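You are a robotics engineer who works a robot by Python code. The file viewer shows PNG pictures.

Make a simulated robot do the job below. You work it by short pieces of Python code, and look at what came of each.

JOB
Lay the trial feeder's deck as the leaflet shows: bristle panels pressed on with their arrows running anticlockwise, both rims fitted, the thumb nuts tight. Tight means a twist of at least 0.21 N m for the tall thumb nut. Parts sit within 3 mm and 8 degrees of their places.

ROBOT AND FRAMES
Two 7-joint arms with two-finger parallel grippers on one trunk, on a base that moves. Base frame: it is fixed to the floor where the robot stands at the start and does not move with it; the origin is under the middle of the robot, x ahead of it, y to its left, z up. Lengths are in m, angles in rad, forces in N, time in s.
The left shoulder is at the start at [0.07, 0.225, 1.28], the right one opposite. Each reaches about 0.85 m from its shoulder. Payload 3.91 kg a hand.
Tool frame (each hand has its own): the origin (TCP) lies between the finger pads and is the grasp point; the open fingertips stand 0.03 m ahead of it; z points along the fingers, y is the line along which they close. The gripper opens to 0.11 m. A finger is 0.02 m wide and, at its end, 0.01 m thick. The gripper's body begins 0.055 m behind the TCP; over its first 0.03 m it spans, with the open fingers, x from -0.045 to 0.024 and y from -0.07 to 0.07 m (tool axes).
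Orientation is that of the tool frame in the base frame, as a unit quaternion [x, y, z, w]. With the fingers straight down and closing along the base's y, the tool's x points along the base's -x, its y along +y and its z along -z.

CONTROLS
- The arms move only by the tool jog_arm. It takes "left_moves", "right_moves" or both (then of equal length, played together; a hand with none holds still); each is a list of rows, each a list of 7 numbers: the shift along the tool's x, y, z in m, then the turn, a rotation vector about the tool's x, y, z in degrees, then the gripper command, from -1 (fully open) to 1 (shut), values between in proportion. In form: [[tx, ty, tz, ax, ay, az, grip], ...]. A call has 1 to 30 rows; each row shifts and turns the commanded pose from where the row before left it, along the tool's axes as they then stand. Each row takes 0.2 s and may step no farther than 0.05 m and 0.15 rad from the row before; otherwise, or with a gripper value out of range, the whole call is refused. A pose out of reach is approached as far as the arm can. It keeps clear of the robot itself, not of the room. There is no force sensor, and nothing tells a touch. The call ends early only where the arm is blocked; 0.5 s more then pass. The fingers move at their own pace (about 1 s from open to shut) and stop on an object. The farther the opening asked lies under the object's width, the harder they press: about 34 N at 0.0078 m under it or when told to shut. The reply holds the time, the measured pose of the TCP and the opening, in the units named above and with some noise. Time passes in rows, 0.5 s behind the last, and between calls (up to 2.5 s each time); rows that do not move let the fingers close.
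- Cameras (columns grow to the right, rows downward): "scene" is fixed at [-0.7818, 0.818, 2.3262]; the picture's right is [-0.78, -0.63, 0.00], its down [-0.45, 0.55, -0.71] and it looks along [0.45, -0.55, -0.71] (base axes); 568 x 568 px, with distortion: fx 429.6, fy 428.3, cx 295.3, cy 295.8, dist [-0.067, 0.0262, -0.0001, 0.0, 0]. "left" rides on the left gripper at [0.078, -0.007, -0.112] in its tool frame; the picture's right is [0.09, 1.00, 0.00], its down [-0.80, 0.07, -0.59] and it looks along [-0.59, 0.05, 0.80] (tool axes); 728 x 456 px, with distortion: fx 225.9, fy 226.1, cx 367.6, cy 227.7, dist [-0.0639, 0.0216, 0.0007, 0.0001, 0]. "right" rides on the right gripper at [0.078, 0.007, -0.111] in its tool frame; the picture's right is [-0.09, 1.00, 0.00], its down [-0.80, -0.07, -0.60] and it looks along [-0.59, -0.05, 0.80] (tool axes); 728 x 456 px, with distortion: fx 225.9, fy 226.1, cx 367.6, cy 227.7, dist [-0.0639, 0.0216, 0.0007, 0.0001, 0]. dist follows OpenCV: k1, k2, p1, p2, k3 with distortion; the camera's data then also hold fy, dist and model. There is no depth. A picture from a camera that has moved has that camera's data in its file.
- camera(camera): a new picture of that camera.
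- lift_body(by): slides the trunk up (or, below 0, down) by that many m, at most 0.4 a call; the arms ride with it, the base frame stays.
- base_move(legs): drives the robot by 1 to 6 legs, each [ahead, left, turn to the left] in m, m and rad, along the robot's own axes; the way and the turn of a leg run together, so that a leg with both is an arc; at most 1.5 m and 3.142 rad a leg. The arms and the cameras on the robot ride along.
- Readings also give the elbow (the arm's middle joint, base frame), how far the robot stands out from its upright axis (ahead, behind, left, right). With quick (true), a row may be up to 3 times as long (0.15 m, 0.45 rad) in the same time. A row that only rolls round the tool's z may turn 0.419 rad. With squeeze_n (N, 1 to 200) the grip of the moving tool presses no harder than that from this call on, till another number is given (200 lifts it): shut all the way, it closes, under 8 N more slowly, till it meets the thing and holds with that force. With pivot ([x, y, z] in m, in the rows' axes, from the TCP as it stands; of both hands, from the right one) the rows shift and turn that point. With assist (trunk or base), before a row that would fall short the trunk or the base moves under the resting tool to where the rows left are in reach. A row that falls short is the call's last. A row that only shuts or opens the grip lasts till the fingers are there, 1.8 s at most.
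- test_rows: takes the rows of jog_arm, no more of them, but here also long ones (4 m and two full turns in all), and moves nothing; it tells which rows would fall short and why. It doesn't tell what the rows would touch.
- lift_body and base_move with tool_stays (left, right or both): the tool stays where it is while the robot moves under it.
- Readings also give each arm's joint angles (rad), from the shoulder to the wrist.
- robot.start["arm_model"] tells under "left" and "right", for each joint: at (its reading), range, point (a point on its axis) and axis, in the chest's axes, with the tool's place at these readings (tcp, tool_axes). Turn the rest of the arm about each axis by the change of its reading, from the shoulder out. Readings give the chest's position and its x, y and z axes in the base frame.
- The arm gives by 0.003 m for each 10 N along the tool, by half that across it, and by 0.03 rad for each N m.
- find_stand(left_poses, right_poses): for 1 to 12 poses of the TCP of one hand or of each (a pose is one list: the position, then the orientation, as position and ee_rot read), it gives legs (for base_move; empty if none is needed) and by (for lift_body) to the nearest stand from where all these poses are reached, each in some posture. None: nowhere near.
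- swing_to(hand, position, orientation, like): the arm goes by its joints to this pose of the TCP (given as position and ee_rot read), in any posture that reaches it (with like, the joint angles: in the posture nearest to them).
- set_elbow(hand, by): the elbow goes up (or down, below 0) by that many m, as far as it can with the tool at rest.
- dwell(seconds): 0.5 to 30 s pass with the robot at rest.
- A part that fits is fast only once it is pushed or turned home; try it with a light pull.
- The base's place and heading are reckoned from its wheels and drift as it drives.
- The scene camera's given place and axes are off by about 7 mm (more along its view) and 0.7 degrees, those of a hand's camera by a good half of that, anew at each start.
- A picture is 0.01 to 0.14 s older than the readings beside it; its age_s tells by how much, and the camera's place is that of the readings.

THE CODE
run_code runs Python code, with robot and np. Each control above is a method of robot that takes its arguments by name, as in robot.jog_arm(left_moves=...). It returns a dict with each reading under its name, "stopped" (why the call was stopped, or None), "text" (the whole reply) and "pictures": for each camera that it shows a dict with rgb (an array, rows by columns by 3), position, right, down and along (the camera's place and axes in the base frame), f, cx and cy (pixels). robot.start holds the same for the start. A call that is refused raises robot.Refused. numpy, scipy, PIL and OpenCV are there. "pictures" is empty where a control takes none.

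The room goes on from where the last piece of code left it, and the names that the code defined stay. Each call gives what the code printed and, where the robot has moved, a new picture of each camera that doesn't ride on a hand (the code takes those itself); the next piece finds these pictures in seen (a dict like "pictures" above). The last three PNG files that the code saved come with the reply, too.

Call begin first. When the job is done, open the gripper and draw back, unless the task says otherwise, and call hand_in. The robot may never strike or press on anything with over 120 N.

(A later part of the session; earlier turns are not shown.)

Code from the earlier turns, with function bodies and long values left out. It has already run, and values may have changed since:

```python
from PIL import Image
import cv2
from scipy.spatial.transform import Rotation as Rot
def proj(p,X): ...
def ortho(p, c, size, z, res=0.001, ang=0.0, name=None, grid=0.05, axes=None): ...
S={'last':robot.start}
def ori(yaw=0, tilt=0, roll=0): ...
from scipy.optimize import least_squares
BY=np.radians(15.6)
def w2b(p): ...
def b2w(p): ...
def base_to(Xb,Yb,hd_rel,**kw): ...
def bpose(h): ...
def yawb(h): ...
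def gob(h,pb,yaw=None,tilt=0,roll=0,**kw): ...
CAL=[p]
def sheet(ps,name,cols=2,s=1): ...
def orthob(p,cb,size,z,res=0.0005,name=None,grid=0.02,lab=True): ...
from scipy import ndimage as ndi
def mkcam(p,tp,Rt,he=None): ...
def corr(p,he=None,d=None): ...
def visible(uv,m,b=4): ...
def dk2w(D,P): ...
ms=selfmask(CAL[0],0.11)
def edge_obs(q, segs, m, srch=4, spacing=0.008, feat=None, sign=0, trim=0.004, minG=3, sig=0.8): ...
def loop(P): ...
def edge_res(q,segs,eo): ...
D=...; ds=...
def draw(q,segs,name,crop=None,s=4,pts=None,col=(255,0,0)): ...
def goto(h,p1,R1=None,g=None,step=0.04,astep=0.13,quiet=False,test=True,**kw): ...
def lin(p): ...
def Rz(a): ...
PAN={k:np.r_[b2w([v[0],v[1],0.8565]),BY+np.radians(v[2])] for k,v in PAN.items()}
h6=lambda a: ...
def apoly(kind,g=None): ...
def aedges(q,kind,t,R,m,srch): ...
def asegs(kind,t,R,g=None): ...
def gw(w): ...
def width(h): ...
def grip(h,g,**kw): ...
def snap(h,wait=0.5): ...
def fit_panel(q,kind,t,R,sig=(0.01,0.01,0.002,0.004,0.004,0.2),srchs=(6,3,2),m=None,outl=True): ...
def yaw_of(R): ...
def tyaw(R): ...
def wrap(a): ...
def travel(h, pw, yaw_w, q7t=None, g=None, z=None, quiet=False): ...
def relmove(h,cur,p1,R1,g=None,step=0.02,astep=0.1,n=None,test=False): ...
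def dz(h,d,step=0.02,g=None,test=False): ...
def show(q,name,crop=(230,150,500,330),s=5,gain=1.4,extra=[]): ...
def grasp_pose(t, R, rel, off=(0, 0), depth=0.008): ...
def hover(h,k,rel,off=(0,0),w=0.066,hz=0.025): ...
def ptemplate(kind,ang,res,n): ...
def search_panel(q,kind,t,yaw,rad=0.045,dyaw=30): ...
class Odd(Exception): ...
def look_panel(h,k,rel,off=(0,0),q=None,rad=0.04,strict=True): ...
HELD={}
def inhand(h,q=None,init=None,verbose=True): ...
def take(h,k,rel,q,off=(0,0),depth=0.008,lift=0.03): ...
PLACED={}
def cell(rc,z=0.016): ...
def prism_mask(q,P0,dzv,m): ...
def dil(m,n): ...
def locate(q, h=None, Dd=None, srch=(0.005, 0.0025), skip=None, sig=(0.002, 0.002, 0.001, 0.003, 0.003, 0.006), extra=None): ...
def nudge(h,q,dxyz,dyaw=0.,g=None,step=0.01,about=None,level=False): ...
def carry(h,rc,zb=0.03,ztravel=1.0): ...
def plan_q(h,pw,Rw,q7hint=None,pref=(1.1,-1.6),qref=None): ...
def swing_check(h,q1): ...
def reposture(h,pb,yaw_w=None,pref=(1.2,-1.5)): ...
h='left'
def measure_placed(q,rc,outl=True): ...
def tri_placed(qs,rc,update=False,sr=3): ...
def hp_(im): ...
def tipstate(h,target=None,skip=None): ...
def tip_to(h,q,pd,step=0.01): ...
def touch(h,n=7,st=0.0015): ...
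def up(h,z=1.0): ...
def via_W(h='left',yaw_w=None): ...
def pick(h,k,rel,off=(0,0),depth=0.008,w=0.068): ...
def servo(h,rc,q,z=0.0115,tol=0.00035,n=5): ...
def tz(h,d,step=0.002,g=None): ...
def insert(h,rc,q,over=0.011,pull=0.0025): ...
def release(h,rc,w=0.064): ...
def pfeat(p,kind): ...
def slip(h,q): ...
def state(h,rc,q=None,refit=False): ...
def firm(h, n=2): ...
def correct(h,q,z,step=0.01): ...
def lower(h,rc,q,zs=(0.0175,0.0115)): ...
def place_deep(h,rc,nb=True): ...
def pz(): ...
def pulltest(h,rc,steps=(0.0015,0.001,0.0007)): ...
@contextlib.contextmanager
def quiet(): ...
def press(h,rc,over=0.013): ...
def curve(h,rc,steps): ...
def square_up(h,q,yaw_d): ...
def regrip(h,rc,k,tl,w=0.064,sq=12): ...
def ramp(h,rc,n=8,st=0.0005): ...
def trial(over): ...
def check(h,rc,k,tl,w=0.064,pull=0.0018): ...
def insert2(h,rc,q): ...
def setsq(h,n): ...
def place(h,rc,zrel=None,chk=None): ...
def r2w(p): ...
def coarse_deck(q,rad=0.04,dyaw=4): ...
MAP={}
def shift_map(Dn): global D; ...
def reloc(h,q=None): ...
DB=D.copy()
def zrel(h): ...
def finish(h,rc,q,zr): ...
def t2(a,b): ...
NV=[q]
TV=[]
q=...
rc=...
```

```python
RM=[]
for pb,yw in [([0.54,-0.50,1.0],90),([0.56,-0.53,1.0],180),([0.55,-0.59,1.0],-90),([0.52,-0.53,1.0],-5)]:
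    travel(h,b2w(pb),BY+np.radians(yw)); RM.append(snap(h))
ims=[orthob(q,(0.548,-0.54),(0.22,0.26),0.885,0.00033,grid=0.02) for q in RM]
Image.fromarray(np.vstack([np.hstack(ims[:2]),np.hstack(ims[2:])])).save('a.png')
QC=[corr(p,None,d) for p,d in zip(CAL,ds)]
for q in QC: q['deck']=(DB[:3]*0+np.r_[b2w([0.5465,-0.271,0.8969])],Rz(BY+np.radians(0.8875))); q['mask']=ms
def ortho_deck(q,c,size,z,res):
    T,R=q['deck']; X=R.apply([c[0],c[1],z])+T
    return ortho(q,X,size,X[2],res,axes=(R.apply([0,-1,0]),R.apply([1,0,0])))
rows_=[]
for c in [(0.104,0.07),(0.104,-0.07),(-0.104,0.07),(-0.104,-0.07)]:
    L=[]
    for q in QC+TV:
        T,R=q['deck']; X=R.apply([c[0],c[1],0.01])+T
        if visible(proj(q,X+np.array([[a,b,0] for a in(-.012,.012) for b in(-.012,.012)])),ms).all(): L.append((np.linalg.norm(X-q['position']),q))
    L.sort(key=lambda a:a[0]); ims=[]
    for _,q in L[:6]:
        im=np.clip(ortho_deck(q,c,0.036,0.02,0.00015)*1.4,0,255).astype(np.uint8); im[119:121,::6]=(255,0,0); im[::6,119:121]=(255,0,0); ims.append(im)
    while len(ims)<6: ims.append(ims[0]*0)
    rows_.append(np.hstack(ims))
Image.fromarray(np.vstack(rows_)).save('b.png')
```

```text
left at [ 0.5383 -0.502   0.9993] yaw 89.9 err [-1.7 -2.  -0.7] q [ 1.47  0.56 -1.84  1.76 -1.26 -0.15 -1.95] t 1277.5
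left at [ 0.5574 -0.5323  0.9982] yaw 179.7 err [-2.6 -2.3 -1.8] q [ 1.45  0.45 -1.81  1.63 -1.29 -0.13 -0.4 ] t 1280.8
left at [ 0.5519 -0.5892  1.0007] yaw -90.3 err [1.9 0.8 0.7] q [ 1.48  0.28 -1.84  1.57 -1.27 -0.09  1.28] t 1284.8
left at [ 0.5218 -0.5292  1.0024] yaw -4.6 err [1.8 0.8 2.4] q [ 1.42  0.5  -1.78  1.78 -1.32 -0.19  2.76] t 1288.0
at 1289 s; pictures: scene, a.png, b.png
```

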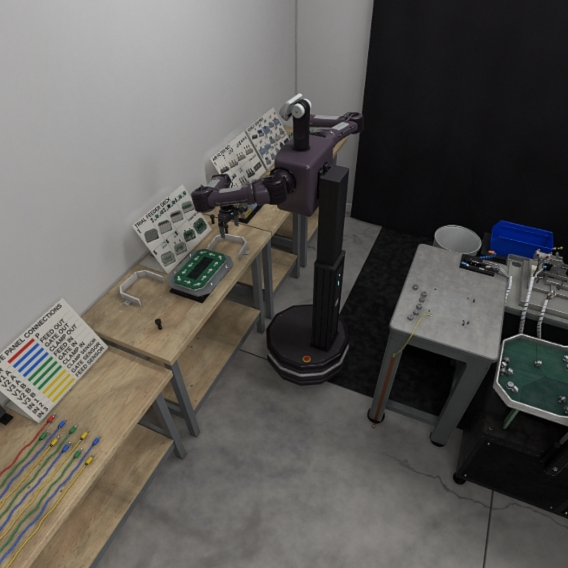

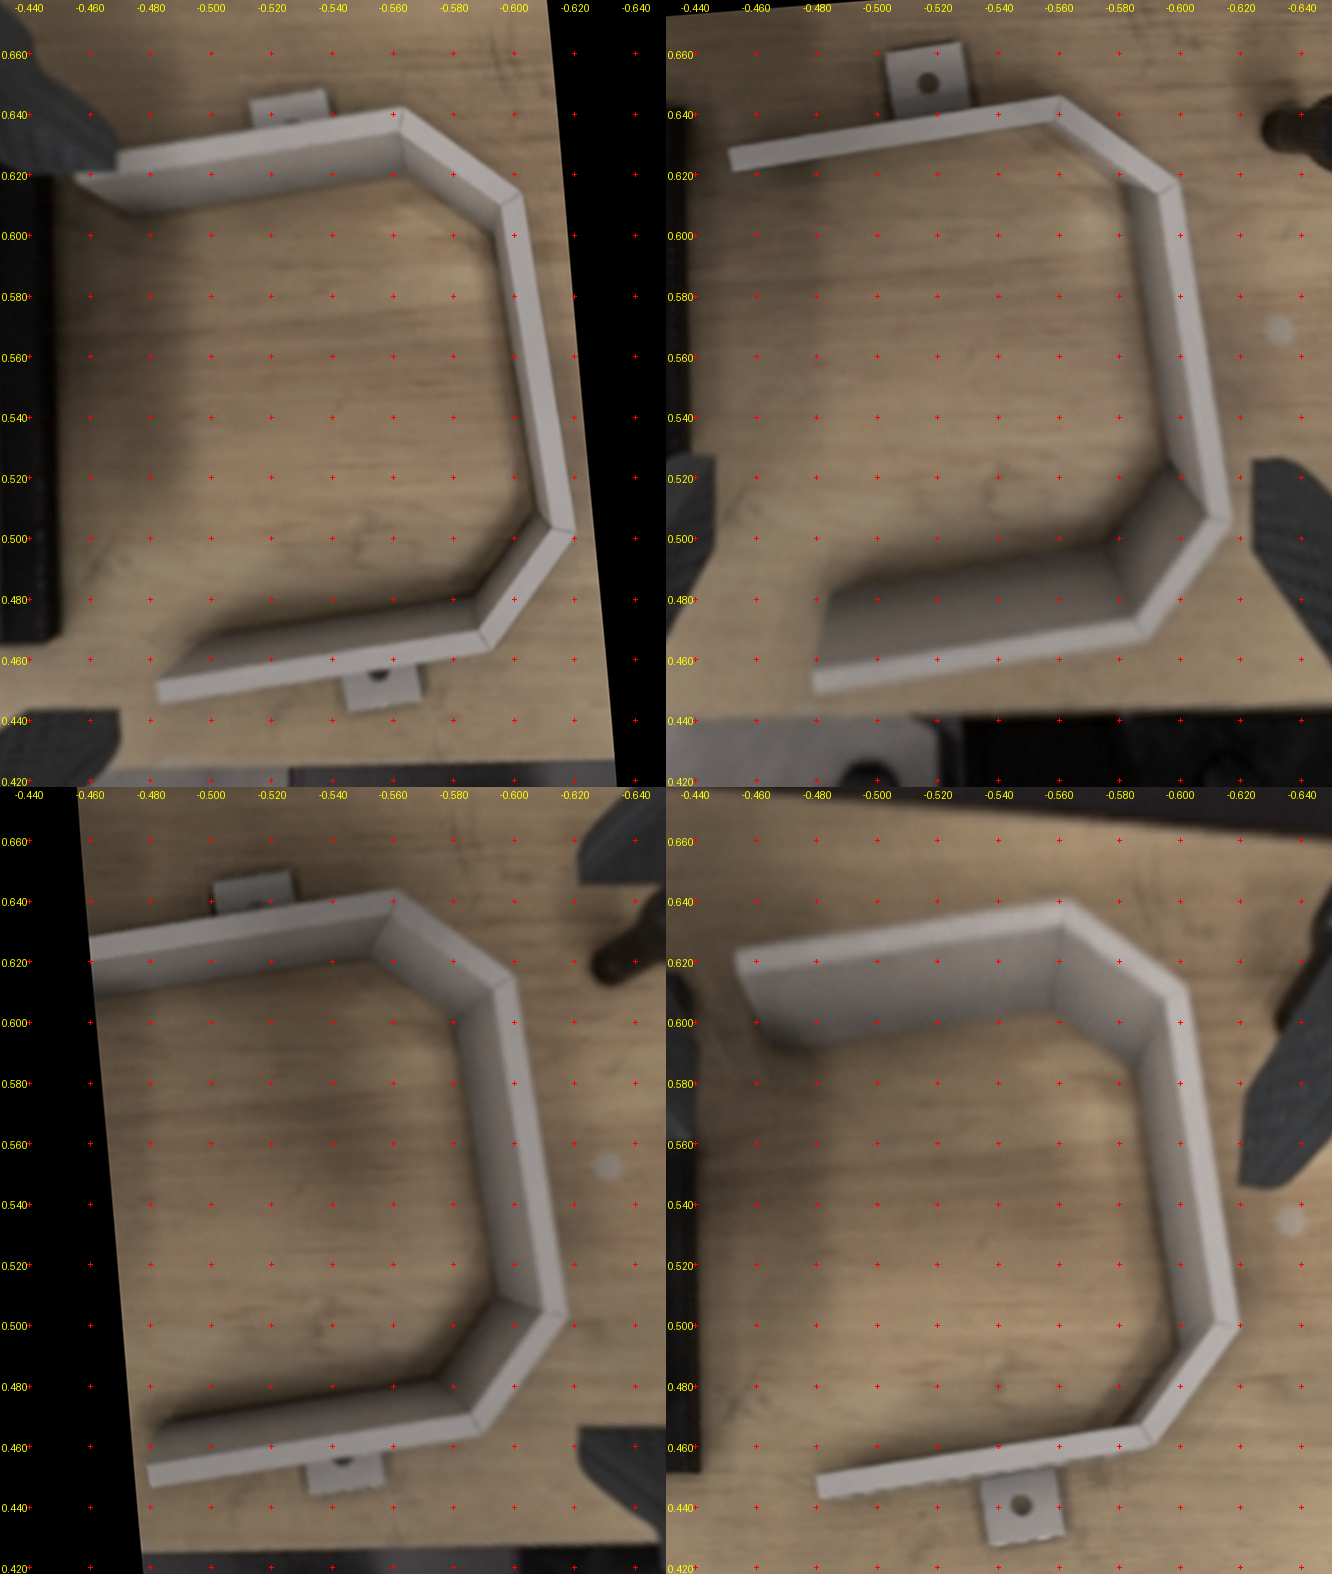

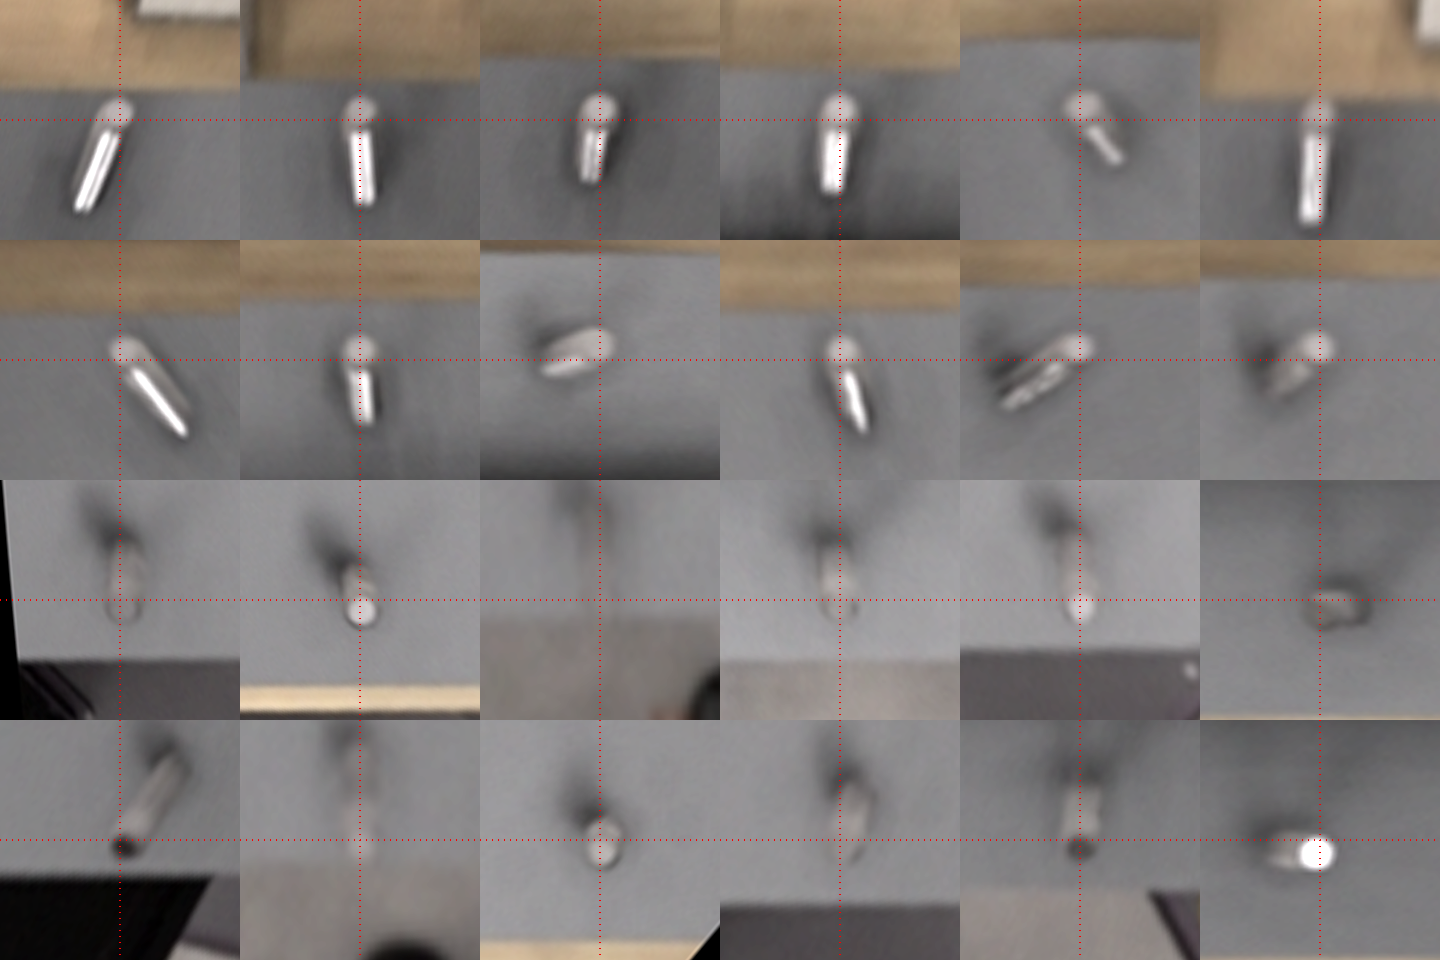

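```python
picks={0:{0:(118,112),1:(120,111),2:(120,108),3:(120,109),4:(123,106),5:(119,113)},1:{0:(125,110),1:(120,110),2:(120,104),3:(122,110),4:(118,108),5:(117,107)},2:{0:(123,127),1:(121,131),4:(120,128)},3:{0:(125,126),2:(123,131),4:(120,128),5:(117,133)}}
for ci,c in enumerate([(0.104,0.07),(0.104,-0.07),(-0.104,0.07),(-0.104,-0.07)]):
    L=[]
    for q in QC+TV:
        T,R=q['deck']; X=R.apply([c[0],c[1],0.01])+T
        if visible(proj(q,X+np.array([[a,b,0] for a in(-.012,.012) for b in(-.012,.012)])),ms).all(): L.append((np.linalg.norm(X-q['position']),q))
    L.sort(key=lambda a:a[0]); A=np.zeros((3,3)); b=np.zeros(3)
    for i,(u,v) in picks[ci].items():
        q=L[i][1]; T,R=q['deck']; P=np.array([c[0]-(v-119.5)*0.00015,c[1]-(u-119.5)*0.00015,0.02]); C_=R.inv().apply(q['position']-T); d=(P-C_)/np.linalg.norm(P-C_); M=np.eye(3)-np.outer(d,d); A+=M; b+=M@P
    print(np.linalg.solve(A,b))
RG=dict(a=0.085,t=0.008,b=0.141,c=0.030,x0=0.0005,H=0.040,tw=0.014,to=0.120,tt=0.004,hx=0.070,hy=0.106,hr=0.0035)
def rim_paths(g):
    a,t,b,c,x0=g['a'],g['t'],g['b'],g['c'],g['x0']; k=t*np.tan(np.pi/8)
    I=np.array([[x0,-a],[b-c,-a],[b,-a+c],[b,a-c],[b-c,a],[x0,a]]); O=np.array([[x0,-a-t],[b-c+k,-a-t],[b+t,-a+c-k],[b+t,a-c+k],[b-c+k,a+t],[x0,a+t]])
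    return I,O
def rim_segs(g=None):
    g=g or RG; I,O=rim_paths(g); H=g['H']; P=np.c_[np.r_[O,I[::-1]],np.full(12,H)]; sg=loop(P)
    for s_ in (-1,1):
        Q=np.array([[g['hx']-g['tw'],g['a']+g['t'],g['tt']],[g['hx']-g['tw'],g['to'],g['tt']],[g['hx']+g['tw'],g['to'],g['tt']],[g['hx']+g['tw'],g['a']+g['t'],g['tt']]])*[1,s_,1]
        sg+=[(Q[i],Q[i+1]) for i in range(3)]
    return sg
def rim_holes(g=None):
    g=g or RG; return np.array([[g['hx'],-g['hy'],g['tt']],[g['hx'],g['hy'],g['tt']]])
def tf(sg,t,R): return [(R.apply(a)+t,R.apply(b)+t) for a,b in sg]
def rim_mask(q,t,R,m,tabs=True,g=None):
    g=g or RG; I,O=rim_paths(g)
    for i in range(5):
        P=np.c_[np.array([I[i],I[i+1],O[i+1],O[i]]),np.zeros(4)]; prism_mask(q,R.apply(P)+t,R.apply([0,0,g['H']]),m)
    if tabs:
        for s_ in (-1,1):
            P=np.array([[g['hx']+a*g['tw'],s_*y,0] for a in(-1,1) for y in (g['a'],g['to'])]); prism_mask(q,R.apply(P)+t,R.apply([0,0,g['tt']]),m)
    return m
def rim_edges(q,t,R,sr,m=None):
    m=q['mask'] if m is None else m; sg=tf(rim_segs(),t,R)
    e1=edge_obs(q,sg[:12],m,srch=sr,spacing=0.006,feat=lin(q)[...,2],sign=-1*RSIGN,trim=0.003,minG=3,sig=0.6)
    mw=rim_mask(q,t,R,np.zeros((456,728),np.uint8),False)
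    e2=edge_obs(q,sg[12:],m|dil(mw,1),srch=sr,spacing=0.004,feat=lin(q)[...,2],trim=0.003,minG=3,sig=0.6)
    return e1+[(o[0]+12,)+o[1:] for o in e2]
RSIGN=-1
r0=np.r_[b2w([0.536,-0.4665,0.8396]),BY+np.radians(-81)]
q=RM[3]; e=rim_edges(q,r0[:3],Rz(r0[3]),4); print(len(e))
draw(q,tf(rim_segs(),r0[:3],Rz(r0[3])),'a.png',(200,190,560,456),4,pts=np.array([o[2] for o in e]))
```

```text
[0.1065 0.0699 0.0183]
[ 0.1062 -0.0702  0.0188]
[-0.1063  0.0697  0.018 ]
[-0.106  -0.0702  0.0185]
150
at 1289 s; pictures: a.png
```

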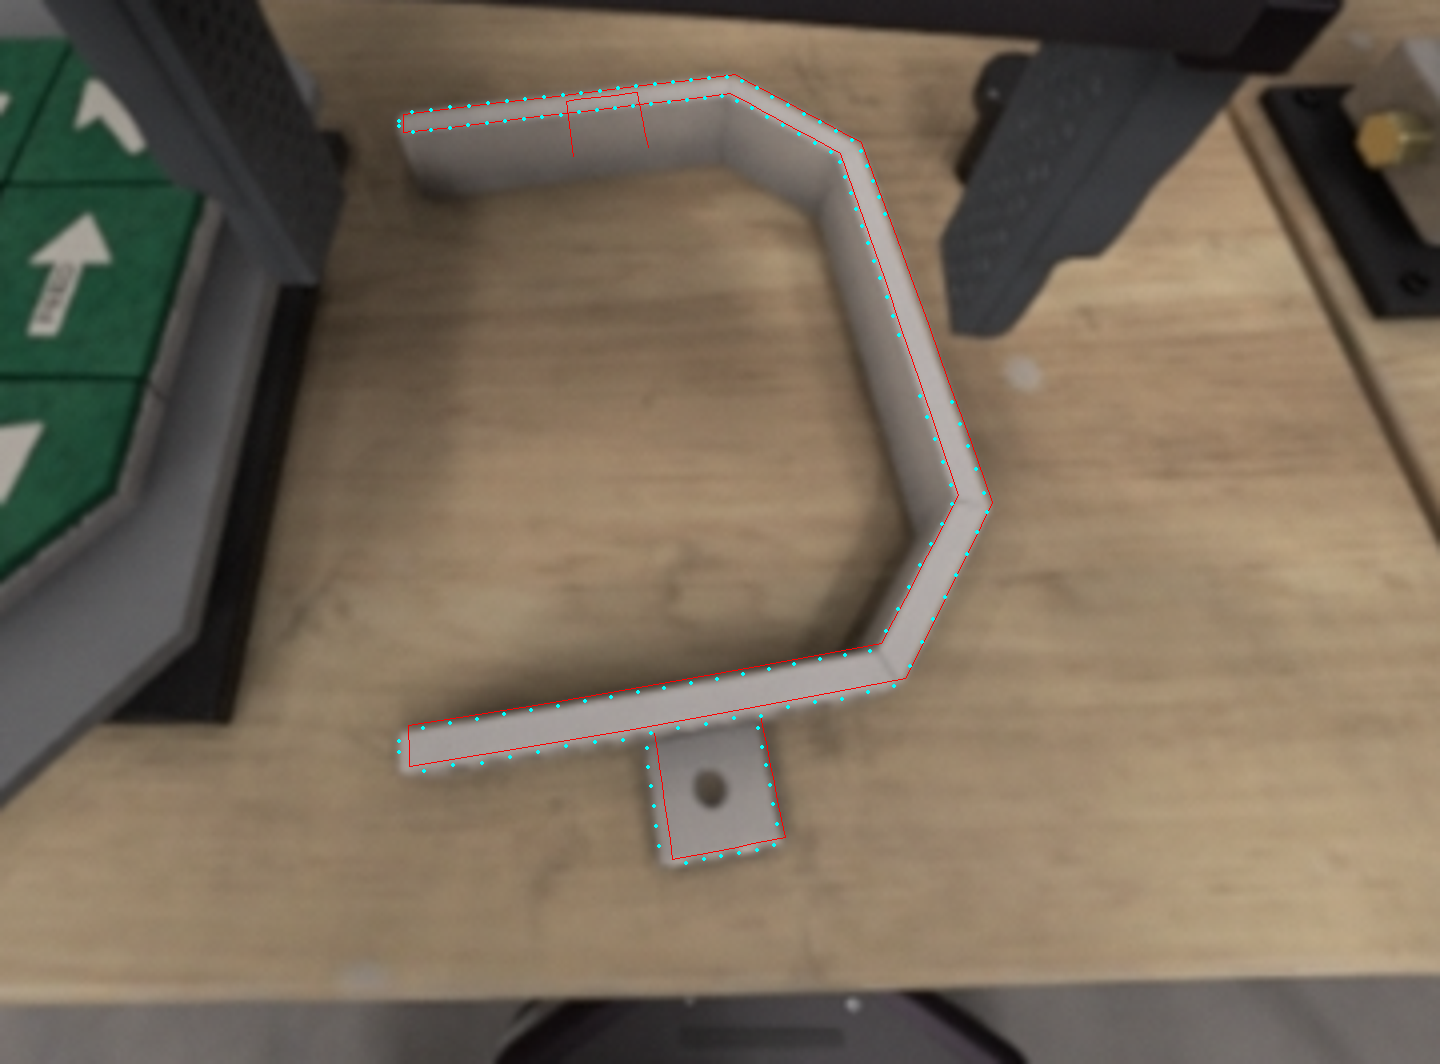

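```python
def hole_obs(q,t,R,m):
    mw=rim_mask(q,t,R,np.zeros((456,728),np.uint8),False)>0; out=[]
    for i,Hc in enumerate(rim_holes()):
        ang=np.linspace(0,2*np.pi,13)[:-1]; ring=R.apply(Hc+0.0055*np.c_[np.cos(ang),np.sin(ang),0*ang])+t
        if not visible(proj(q,ring),m|mw,2).all(): continue
        X=R.apply(Hc)+t; res=0.0002; im=ortho(q,X,0.014,X[2],res,axes=(R.apply([0,-1,0]),R.apply([1,0,0]))).astype(np.float32)[...,2]
        th=(np.percentile(im,75)+np.percentile(im,8))/2; mk=ndi.binary_fill_holes(im<th); lab,n=ndi.label(mk); o=(im.shape[0]-1)/2
        k=lab[int(o),int(o)]
        if k==0: continue
        ii,jj=ndi.center_of_mass(lab==k); out.append((i,proj(q,R.apply(Hc+[-(ii-o)*res,-(jj-o)*res,0])+t)[0],2*np.sqrt((lab==k).sum()/np.pi)*res))
    return out
keys=['a','t','b','c','H','tw','to','tt','hx','hy']; rp=r0.copy(); dsr=[np.zeros(6) for _ in RM]
for sr in (4,2):
    qs=[dict(corr(p,None,d),mask=p['mask']) if False else dict(mkcam(p,p['tool'][0]+d[:3],Rot.from_rotvec(d[3:])*p['tool'][1])) for p,d in zip(RM,dsr)]
    E=[rim_edges(q,rp[:3],Rz(rp[3]),sr) for q in qs]; Hh=[hole_obs(q,rp[:3],Rz(rp[3]),q['mask']) for q in qs]; nk=len(keys)
    def res(x):
        g=dict(RG); g.update(zip(keys,x[:nk])); t=np.array([x[nk],x[nk+1],0.8390]); R=Rz(x[nk+2]); r=[]
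        for i,p in enumerate(RM):
            d=x[nk+3+6*i:nk+9+6*i]; q=mkcam(p,p['tool'][0]+d[:3],Rot.from_rotvec(d[3:])*p['tool'][1]); r.append(d/np.array([.0006]*3+[.003]*3))
            r.append(edge_res(q,tf(rim_segs(g),t,R),E[i])/0.4)
            for j,uv,_ in Hh[i]: r.append((proj(q,R.apply(rim_holes(g)[j])+t)[0]-uv)/0.2)
        return np.concatenate(r)
    s=least_squares(res,np.r_[[RG[k] for k in keys],rp[[0,1,3]],np.concatenate(dsr)],loss='cauchy',x_scale=0.001,max_nfev=20); x=s.x
    RG.update(zip(keys,x[:nk])); rp=np.array([x[nk],x[nk+1],0.839,x[nk+2]]); dsr=list(x[nk+3:].reshape(-1,6))
    print({k:round(float(v)*1e3,2) for k,v in RG.items()},w2b(rp[:3]),np.degrees(rp[3]-BY),np.median(np.abs(s.fun))*.4,[[round(o[2]*1e3,1) for o in H_] for H_ in Hh])
q=qs[1]; draw(q,tf(rim_segs(),rp[:3],Rz(rp[3])),'a.png',(200,190,560,456),4,pts=proj(q,Rz(rp[3]).apply(rim_holes())+rp[:3]))
```

```text
{'a': 85.95, 't': 8.14, 'b': 142.24, 'c': 30.49, 'x0': 0.5, 'H': 38.92, 'tw': 14.84, 'to': 121.17, 'tt': 4.1, 'hx': 70.44, 'hy': 106.46, 'hr': 3.5} [ 0.5357 -0.4638  0.839 ] -81.01872835728044 0.08675834231919932 [[], [np.float64(8.6)], [], [np.float64(8.0)]]
{'a': 85.91, 't': 8.14, 'b': 142.11, 'c': 30.48, 'x0': 0.5, 'H': 39.09, 'tw': 14.9, 'to': 121.08, 'tt': 4.32, 'hx': 70.28, 'hy': 106.89, 'hr': 3.5} [ 0.5356 -0.4639  0.839 ] -80.99909823069093 0.09130574065122819 [[], [np.float64(9.9)], [], [np.float64(8.0)]]
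at 1289 s; pictures: a.png
```

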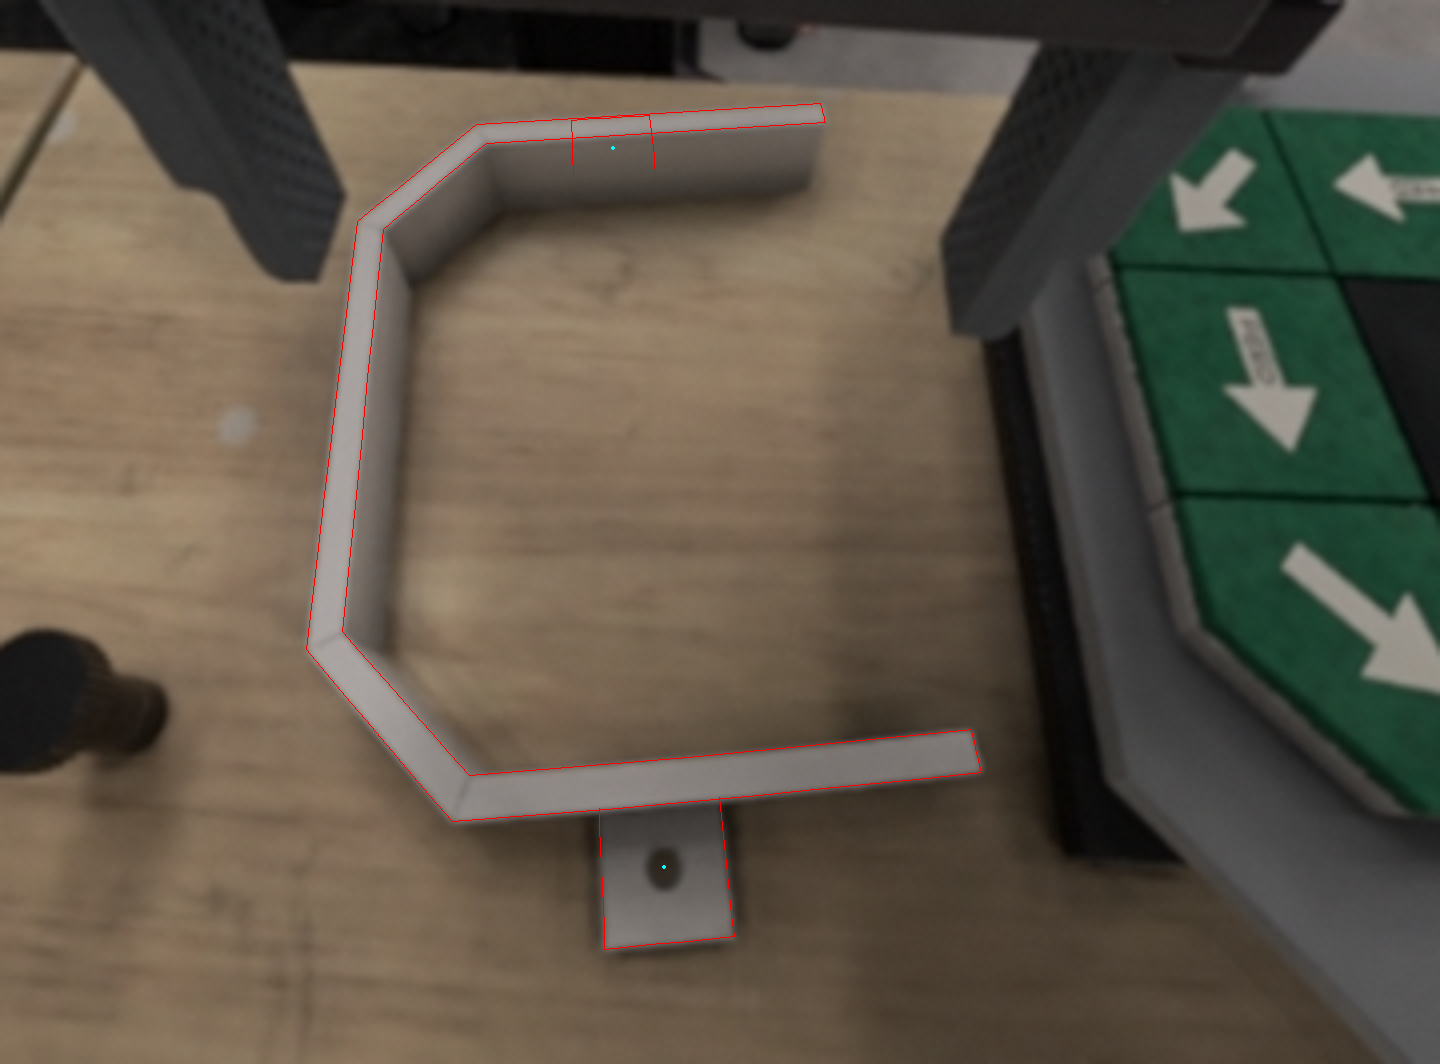

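```python
RG.update(a=0.0859,t=0.0081,b=0.142,c=0.0305,x0=0.0005,H=0.0395,tw=0.0149,to=0.121,tt=0.0042,hx=0.070,hy=0.1062)
STUD={'FL':(0.1062,0.070),'FR':(0.1062,-0.070),'NL':(-0.1062,0.070),'NR':(-0.1062,-0.070)}
def fit_rim(q,t,R,sig=(0.01,0.01,0.001,0.003,0.003,0.1),srchs=(5,3,2),about=np.zeros(3)):
    x=np.zeros(6); sig=np.array(sig); c=R.apply(about)+t
    def ps(x): Rx=Rot.from_rotvec(x[3:]); return c+x[:3]+Rx.apply(t-c),Rx*R
    for sr in srchs:
        e=rim_edges(q,*ps(x),sr)
        f=lambda x:np.r_[edge_res(q,tf(rim_segs(),*ps(x)),e)/0.4,x/sig]
        s=least_squares(f,x,loss='soft_l1' if sr>3 else 'cauchy',x_scale=0.001); x=s.x
    q['dbg']=(tf(rim_segs(),*ps(x)),np.array([o[2] for o in e]))
    return *ps(x),(len(e),round(float(np.median(np.abs(s.fun[:-6]))*.4),2))
MAP['RR']=rp.copy()
def rim_grasp(t,R,side,yo,depth):
    y=yaw_of(R); p=t+Rz(y).apply([0.146,side*yo,0]); return np.r_[p[:2],t[2]+RG['H']-depth+0.03],ori(np.degrees(y)-90*side)
def look_rim(h,k,side,yo,depth,srchs=(5,3,2)):
    q=snap(h); t,R,inf=fit_rim(q,MAP[k][:3],Rz(MAP[k][3]),srchs=srchs,about=np.array([0.11,0.05*side,0.04])); q['rim']=(t,R); p1,R1=rim_grasp(t,R,side,yo,depth)
    print(k,w2b(t),'%.2f'%np.degrees(yaw_of(R)-BY),inf,'to grasp',np.round(q['tool'][1].inv().apply(p1-q['tool'][0])*1000,1),np.round(np.degrees((q['tool'][1].inv()*R1).as_rotvec()),2)); S['q']=q
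    if inf[0]<40 or inf[1]>0.3: raise Odd('rim fit')
    MAP[k]=np.r_[t[:2],MAP[k][2],yaw_of(R)]; return q
p1,R1=rim_grasp(rp[:3],Rz(rp[3]),1,0.027,-0.02)
travel(h,np.r_[p1[:2],1.0],tyaw(R1),g=gw(0.03)); goto(h,p1,R1,step=0.025)
q=look_rim(h,'RR',1,0.027,0.015); show(q,'a.png',crop=(100,150,728,456),s=2)
```

```text
left at [ 0.5859 -0.6053  0.9998] yaw -170.6 err [ 0.8 -1.4 -0.2] q [ 1.72  0.08 -2.2   1.46 -0.97  0.2  -0.01] t 1293.4
left at [ 0.5845 -0.6039  0.9282] yaw -171.0 err [-0.6 -0.1 -0.3] q [ 1.56  0.02 -2.26  1.31 -0.89  0.15 -0.07] w 0.0302 t 1294.5
RR [ 0.5351 -0.4626  0.8392] -81.00 (100, 0.19) to grasp [ 0.6  1.2 36.5] [ 0.1  -0.03 -0.08]
at 1295 s; pictures: scene, a.png
```

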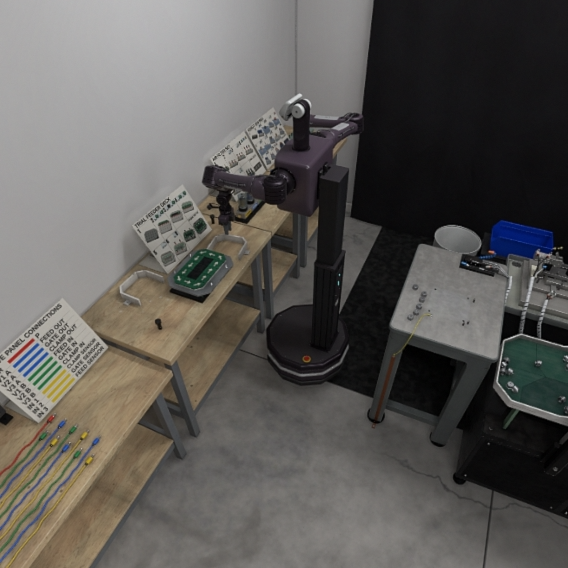

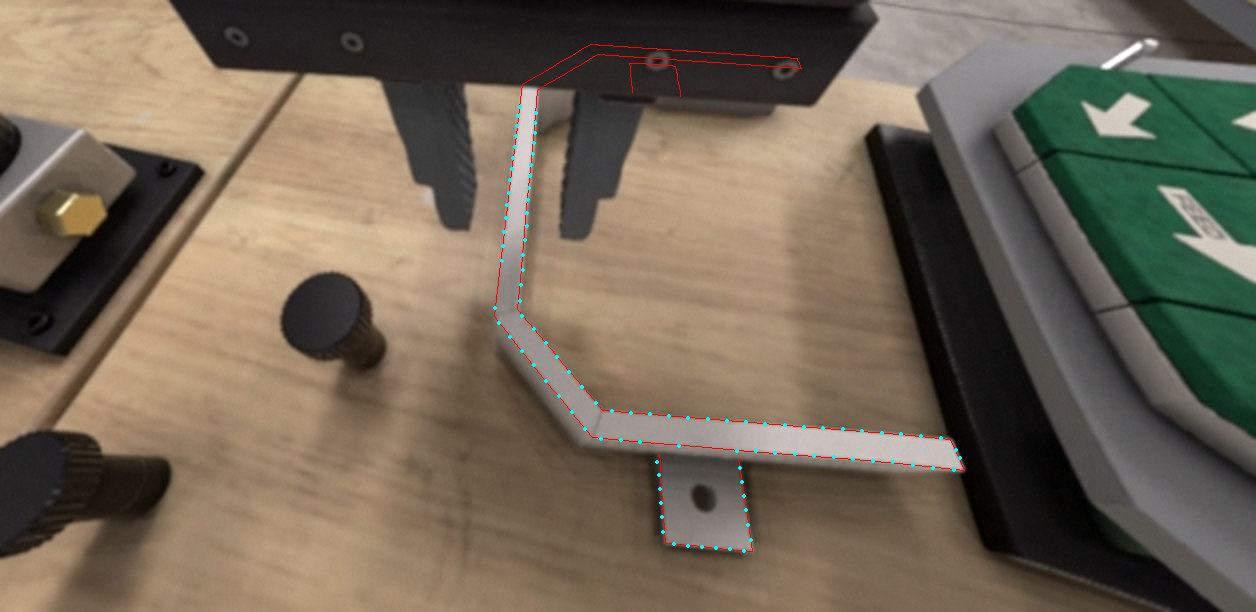

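```python
def rim_inhand(h,q=None,verbose=True,sig=(0.002,0.002,0.001,0.01,0.01,0.02),srchs=(4,2)):
    q=q or snap(h); k,t0,R0=HELD[h]; tp,Rt=q['tool']; ab=R0.inv().apply(np.array([0,0,0.02])-t0)
    t,R,inf=fit_rim(q,tp+Rt.apply(t0),Rt*R0,sig,srchs,about=ab); tl=Rt.inv().apply(t-tp); Rl=Rt.inv()*R; HELD[h]=(k,tl,Rl)
    if verbose: print('in hand',k,'tips in rim frame',np.round(Rl.inv().apply(np.array([0,0,0.03])-tl)*1e3,2),'tilt(rim x,y up)',np.round(np.degrees(-Rl.as_matrix()[2,:2]),2),'yaw %.2f'%np.degrees(wrap(tyaw(Rt)-yaw_of(R))),inf,q['w'])
    return q
def take_rim(h,k,q,side,yo,depth=0.0145):
    for i in range(2):
        p1,R1=rim_grasp(*q['rim'],side,yo,depth)
        if i and np.linalg.norm(p1-q['tool'][0])<0.001: break
        relmove(h,q['tool'],p1,R1,step=0.012); q=look_rim(h,k,side,yo,depth,(3,2))
    tp,Rt=q['tool']; t,R=q['rim']; HELD[h]=(k,Rt.inv().apply(t-tp),Rt.inv()*R)
    print('closed',grip(h,1,squeeze_n=200)); rim_inhand(h)
    dz(h,0.015,step=0.004); return rim_inhand(h)
q=take_rim(h,'RR',q,1,0.027); show(q,'a.png',crop=(100,150,728,456),s=2); print(pz())
```

```text
RR [ 0.5351 -0.4642  0.8382] -80.98 (87, 0.24) to grasp [ 0.5 -1.3 -0.7] [ 0.04 -0.07 -0.08]
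RR [ 0.5353 -0.4619  0.8351] -80.81 (79, 0.14) to grasp [-0.2  1.4  3.3] [-0.06 -0.02 -0.24]
closed 0.0079
in hand RR tips in rim frame [146.16  27.25  27.31] tilt(rim x,y up) [0.3  1.21] yaw -90.34 (66, 0.17) 0.0079
in hand RR tips in rim frame [147.04  27.6   30.37] tilt(rim x,y up) [-0.87  1.62] yaw -90.20 (60, 0.16) 0.0079
(array([0.0066, 0.0036]), 0.9085)
at 1301 s; pictures: scene, a.png
```

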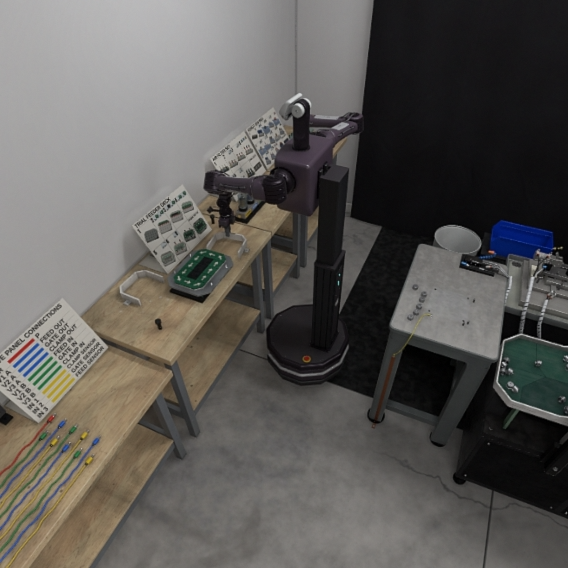

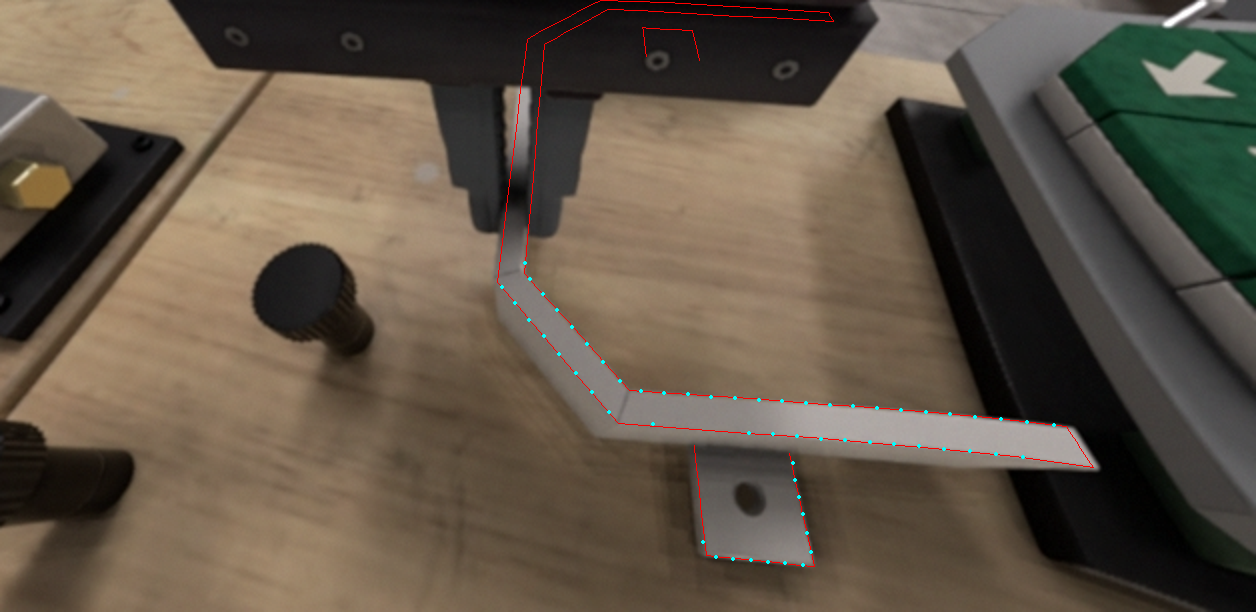

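```python
def rim_solids(g=None):
    g=g or RG; I,O=rim_paths(g); out=[]
    for i in range(5): out.append((np.array([O[i],O[i+1],I[i+1],I[i]]),g['H']))
    for s_ in (-1,1):
        P=np.array([[g['hx']+g['tw'],g['a']],[g['hx']+g['tw'],g['to']],[g['hx']-g['tw'],g['to']],[g['hx']-g['tw'],g['a']]])*[1,s_]; out.append((P if s_>0 else P[::-1],g['tt']))
    return out
def rim_alledges():
    sg=[]
    for P,H in rim_solids():
        for z in (0,H): sg+=loop(np.c_[P,np.full(4,z)])
        if H>0.01: sg+=[(np.r_[p_,0],np.r_[p_,H]) for p_ in P]
    return sg
def sil_mask(q,t,R,ss=4):
    m=np.zeros((456*ss,728*ss),np.uint8)
    for P,H in rim_solids():
        n=6   # subdivide, for the lens distortion
        for j in range(n):
            a,b=j/n,(j+1)/n; Q=np.array([P[0]+a*(P[1]-P[0]),P[0]+b*(P[1]-P[0]),P[3]+b*(P[2]-P[3]),P[3]+a*(P[2]-P[3])])
            V=np.r_[np.c_[Q,np.zeros(4)],np.c_[Q,np.full(4,H)]]; uv=proj(q,R.apply(V)+t)
            if (uv>-999).all(): cv2.fillConvexPoly(m,cv2.convexHull(np.round((uv+.5)*ss-.5).astype(np.int32)),1)
    return m
def sil_obs(q,t,R,sr,feat):
    m=sil_mask(q,t,R); ins=lambda u:m[int(np.clip(round((u[1]+.5)*4-.5),0,1823)),int(np.clip(round((u[0]+.5)*4-.5),0,2911))]
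    sg=tf(rim_alledges(),t,R); out=[]
    for sign in (1,-1):
        for o in edge_obs(q,sg,q['mask'],srch=sr,spacing=0.005,feat=feat,sign=sign,trim=0.003,minG=3,sig=0.7):
            a,b=sg[o[0]]; u=proj(q,a+o[1]*(b-a))[0]; n=o[3]*sign
            if ins(u+0.8*n) and ins(u+2.5*n) and not ins(u-0.6*n) and not ins(u-(sr+1)*n): out.append(o)
    return out
def greyfeat(q):
    im=ndi.gaussian_filter(lin(q),(0.5,0.5,0)); return (im[...,2]-0.80*im[...,0])*2
def fit_rim(q,t,R,sig=(0.01,0.01,0.001,0.003,0.003,0.1),srchs=(5,3,2),about=np.zeros(3),frame=None):
    x=np.zeros(6); sig=np.array(sig); c=R.apply(about)+t; F=frame or Rot.identity(); feat=greyfeat(q)
    def ps(x): Rx=Rot.from_rotvec(F.apply(x[3:])); return c+F.apply(x[:3])+Rx.apply(t-c),Rx*R
    AE=rim_alledges()
    for sr in srchs:
        e=sil_obs(q,*ps(x),sr,feat); ho=hole_obs(q,*ps(x),q['mask']) if sr<=3 else []; ho=[o for o in ho if 0.0065<o[2]<0.009]
        def f(x):
            tt,RR=ps(x); r=[edge_res(q,tf(AE,tt,RR),e)/0.5]
            for j,uv,_ in ho: r.append((proj(q,RR.apply(rim_holes()[j])+tt)[0]-uv)/0.3)
            return np.concatenate(r+[x/sig])
        s=least_squares(f,x,loss='soft_l1' if sr>3 else 'cauchy',x_scale=0.001); x=s.x
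    q['dbg']=(tf(rim_segs(),*ps(x)),np.array([o[2] for o in e]+[o[1] for o in ho]))
    return *ps(x),(len(e),round(float(np.median(np.abs(s.fun[:-6]))*.5),2),len(ho))
def rim_inhand(h,q=None,verbose=True,srchs=(4,3,2)):
    q=q or snap(h); k,t0,R0=HELD[h]; tp,Rt=q['tool']
    tip=R0.inv().apply(np.array([0,0,0.03])-t0); tip[0]=0.1459+RIMDX; side=1 if wrap(tyaw(Rt)-yaw_of(Rt*R0))<0 else -1
    Rn=ori(-90*side).inv(); tn=np.array([0,0,0.03])-Rn.apply(tip)
    t,R,inf=fit_rim(q,tp+Rt.apply(tn),Rt*Rn,(0.003,0.0003,0.0015,0.005,0.012,0.005),srchs,about=tip+[0,0,0.007],frame=Rt)
    tl=Rt.inv().apply(t-tp); Rl=Rt.inv()*R; HELD[h]=(k,tl,Rl); q['inf']=inf
    if verbose: print('in hand',k,'tips in rim frame',np.round(Rl.inv().apply(np.array([0,0,0.03])-tl)*1e3,2),'tilt(rim x,y up)',np.round(np.degrees(-Rl.as_matrix()[2,:2]),2),'yaw %.2f'%np.degrees(wrap(tyaw(Rt)-yaw_of(R))),inf,q['w'])
    return q
RIMDX=0.0
k,tl,Rl=HELD[h]; Rn=ori(-90).inv(); HELD[h]=(k,np.array([0,0,0.03])-Rn.apply([0.146,0.027,0.026]),Rn)
q=rim_inhand(h,q); q=rim_inhand(h,q)
dz(h,0.05,step=0.01); q=rim_inhand(h); show(q,'a.png',crop=(290,170,728,456),s=3.0.__int__())
```

```text
in hand RR tips in rim frame [145.93  27.12  24.96] tilt(rim x,y up) [-0.11  0.42] yaw -90.30 (94, 0.13, 1) 0.0079
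in hand RR tips in rim frame [145.92  27.11  24.9 ] tilt(rim x,y up) [-0.09  0.41] yaw -90.30 (94, 0.13, 1) 0.0079
in hand RR tips in rim frame [146.01  27.28  25.58] tilt(rim x,y up) [-0.22  0.47] yaw -90.23 (89, 0.15, 0) 0.0079
at 1303 s; pictures: scene, a.png
```

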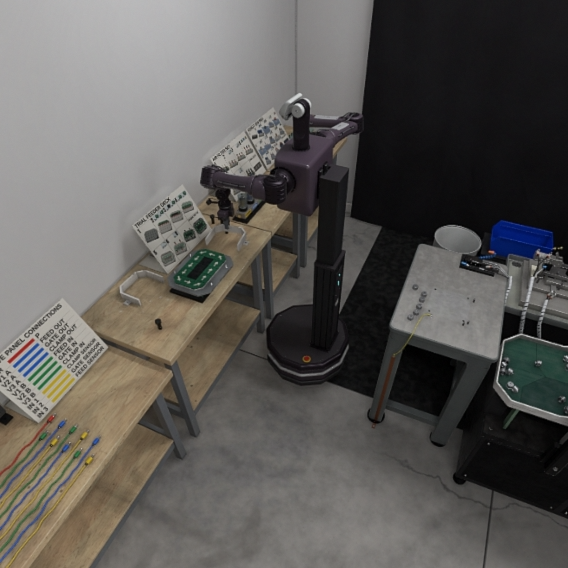

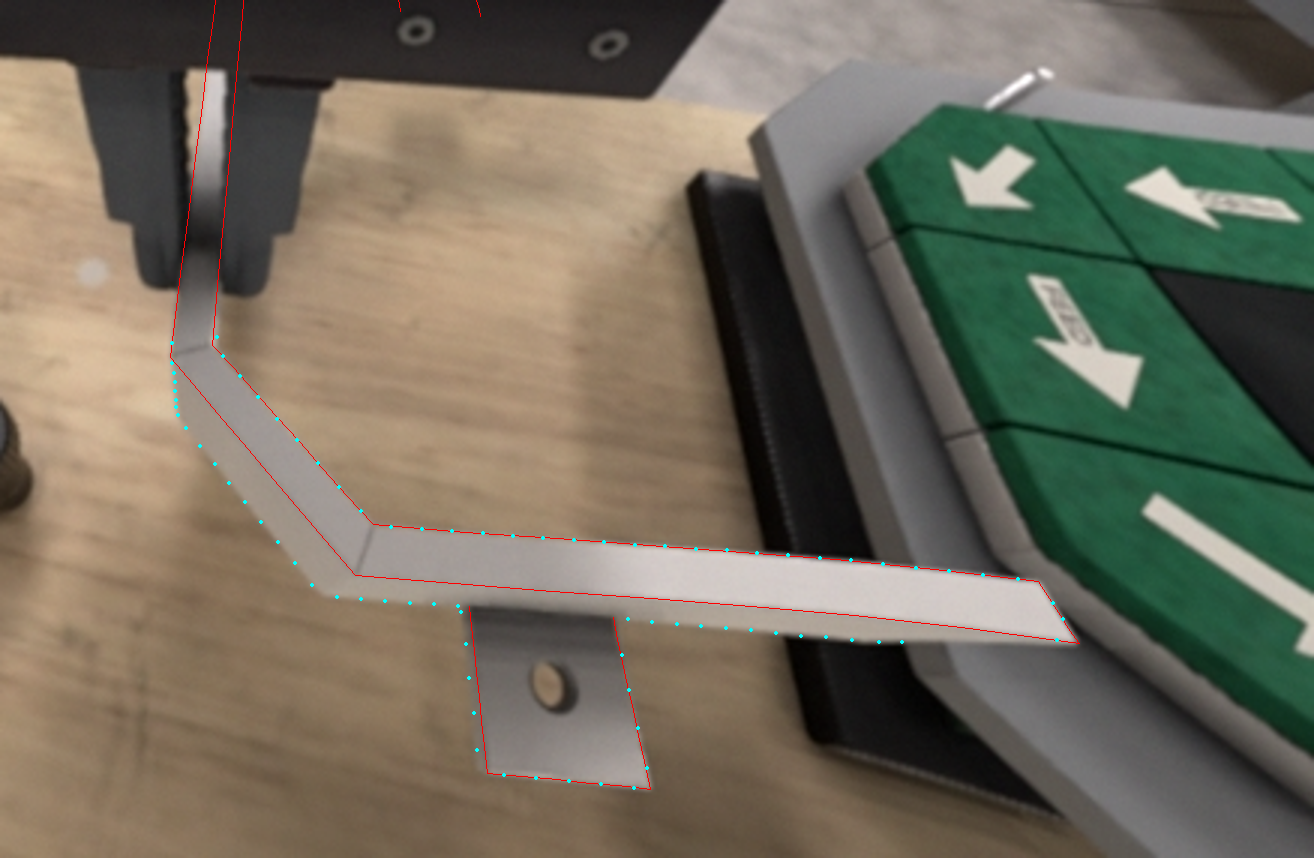

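```python
import inspect
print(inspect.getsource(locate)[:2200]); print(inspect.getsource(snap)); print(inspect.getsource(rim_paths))
h='left'
print(bpose(h)[0],yawb(h),S['last']['left_joint angles'])
dz(h,0.05,step=0.012)
q=rim_inhand(h); show(q,'a.png',crop=(0,0,728,456),s=2,gain=1.2)
print(bpose(h)[0])
```

```text
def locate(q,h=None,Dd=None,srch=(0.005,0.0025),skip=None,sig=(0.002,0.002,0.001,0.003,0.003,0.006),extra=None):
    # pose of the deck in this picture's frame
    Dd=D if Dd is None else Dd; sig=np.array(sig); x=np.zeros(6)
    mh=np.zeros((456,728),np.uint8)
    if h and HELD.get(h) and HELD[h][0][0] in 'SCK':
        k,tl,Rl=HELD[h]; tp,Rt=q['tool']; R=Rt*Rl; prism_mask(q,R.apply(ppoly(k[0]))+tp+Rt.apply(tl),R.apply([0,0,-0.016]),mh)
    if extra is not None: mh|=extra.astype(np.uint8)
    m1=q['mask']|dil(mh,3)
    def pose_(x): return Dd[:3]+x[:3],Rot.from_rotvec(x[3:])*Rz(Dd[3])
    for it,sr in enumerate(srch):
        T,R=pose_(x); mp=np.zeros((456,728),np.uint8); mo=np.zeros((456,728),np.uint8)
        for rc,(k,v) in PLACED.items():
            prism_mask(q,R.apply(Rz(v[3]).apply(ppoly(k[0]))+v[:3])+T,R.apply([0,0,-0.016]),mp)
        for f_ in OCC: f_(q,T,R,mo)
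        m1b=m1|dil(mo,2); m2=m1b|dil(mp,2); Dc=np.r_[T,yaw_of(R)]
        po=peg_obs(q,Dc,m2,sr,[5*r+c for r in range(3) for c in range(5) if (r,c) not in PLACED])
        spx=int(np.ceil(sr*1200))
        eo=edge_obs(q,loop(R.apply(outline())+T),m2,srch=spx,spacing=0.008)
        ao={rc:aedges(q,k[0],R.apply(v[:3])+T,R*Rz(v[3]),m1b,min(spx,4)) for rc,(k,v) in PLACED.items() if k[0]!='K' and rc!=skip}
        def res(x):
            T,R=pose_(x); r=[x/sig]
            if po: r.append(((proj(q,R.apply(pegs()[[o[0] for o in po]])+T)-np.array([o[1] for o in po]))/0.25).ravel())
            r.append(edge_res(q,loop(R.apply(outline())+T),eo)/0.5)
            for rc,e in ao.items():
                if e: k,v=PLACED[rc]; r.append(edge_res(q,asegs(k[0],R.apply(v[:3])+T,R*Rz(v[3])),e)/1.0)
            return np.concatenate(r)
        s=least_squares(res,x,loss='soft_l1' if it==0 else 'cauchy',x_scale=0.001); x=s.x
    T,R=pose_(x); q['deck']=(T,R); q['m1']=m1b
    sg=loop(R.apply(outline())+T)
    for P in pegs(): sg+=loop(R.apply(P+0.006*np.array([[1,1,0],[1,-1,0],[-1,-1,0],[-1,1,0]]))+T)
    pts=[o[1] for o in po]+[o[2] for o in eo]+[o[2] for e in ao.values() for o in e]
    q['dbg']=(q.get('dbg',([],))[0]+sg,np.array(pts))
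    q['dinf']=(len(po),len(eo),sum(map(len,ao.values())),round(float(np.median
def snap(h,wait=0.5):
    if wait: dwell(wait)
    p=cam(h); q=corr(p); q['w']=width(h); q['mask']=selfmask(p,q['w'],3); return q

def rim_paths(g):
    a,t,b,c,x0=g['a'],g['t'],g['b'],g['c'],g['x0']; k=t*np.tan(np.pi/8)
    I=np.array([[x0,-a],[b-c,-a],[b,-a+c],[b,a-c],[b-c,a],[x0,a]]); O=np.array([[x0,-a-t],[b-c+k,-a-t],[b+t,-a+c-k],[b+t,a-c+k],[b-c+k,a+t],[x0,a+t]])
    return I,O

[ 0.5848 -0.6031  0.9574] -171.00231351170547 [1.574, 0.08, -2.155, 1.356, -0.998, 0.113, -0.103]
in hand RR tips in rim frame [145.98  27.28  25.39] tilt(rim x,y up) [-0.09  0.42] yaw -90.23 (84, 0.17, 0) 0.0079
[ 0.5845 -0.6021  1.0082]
at 1305 s; pictures: scene, a.png
```

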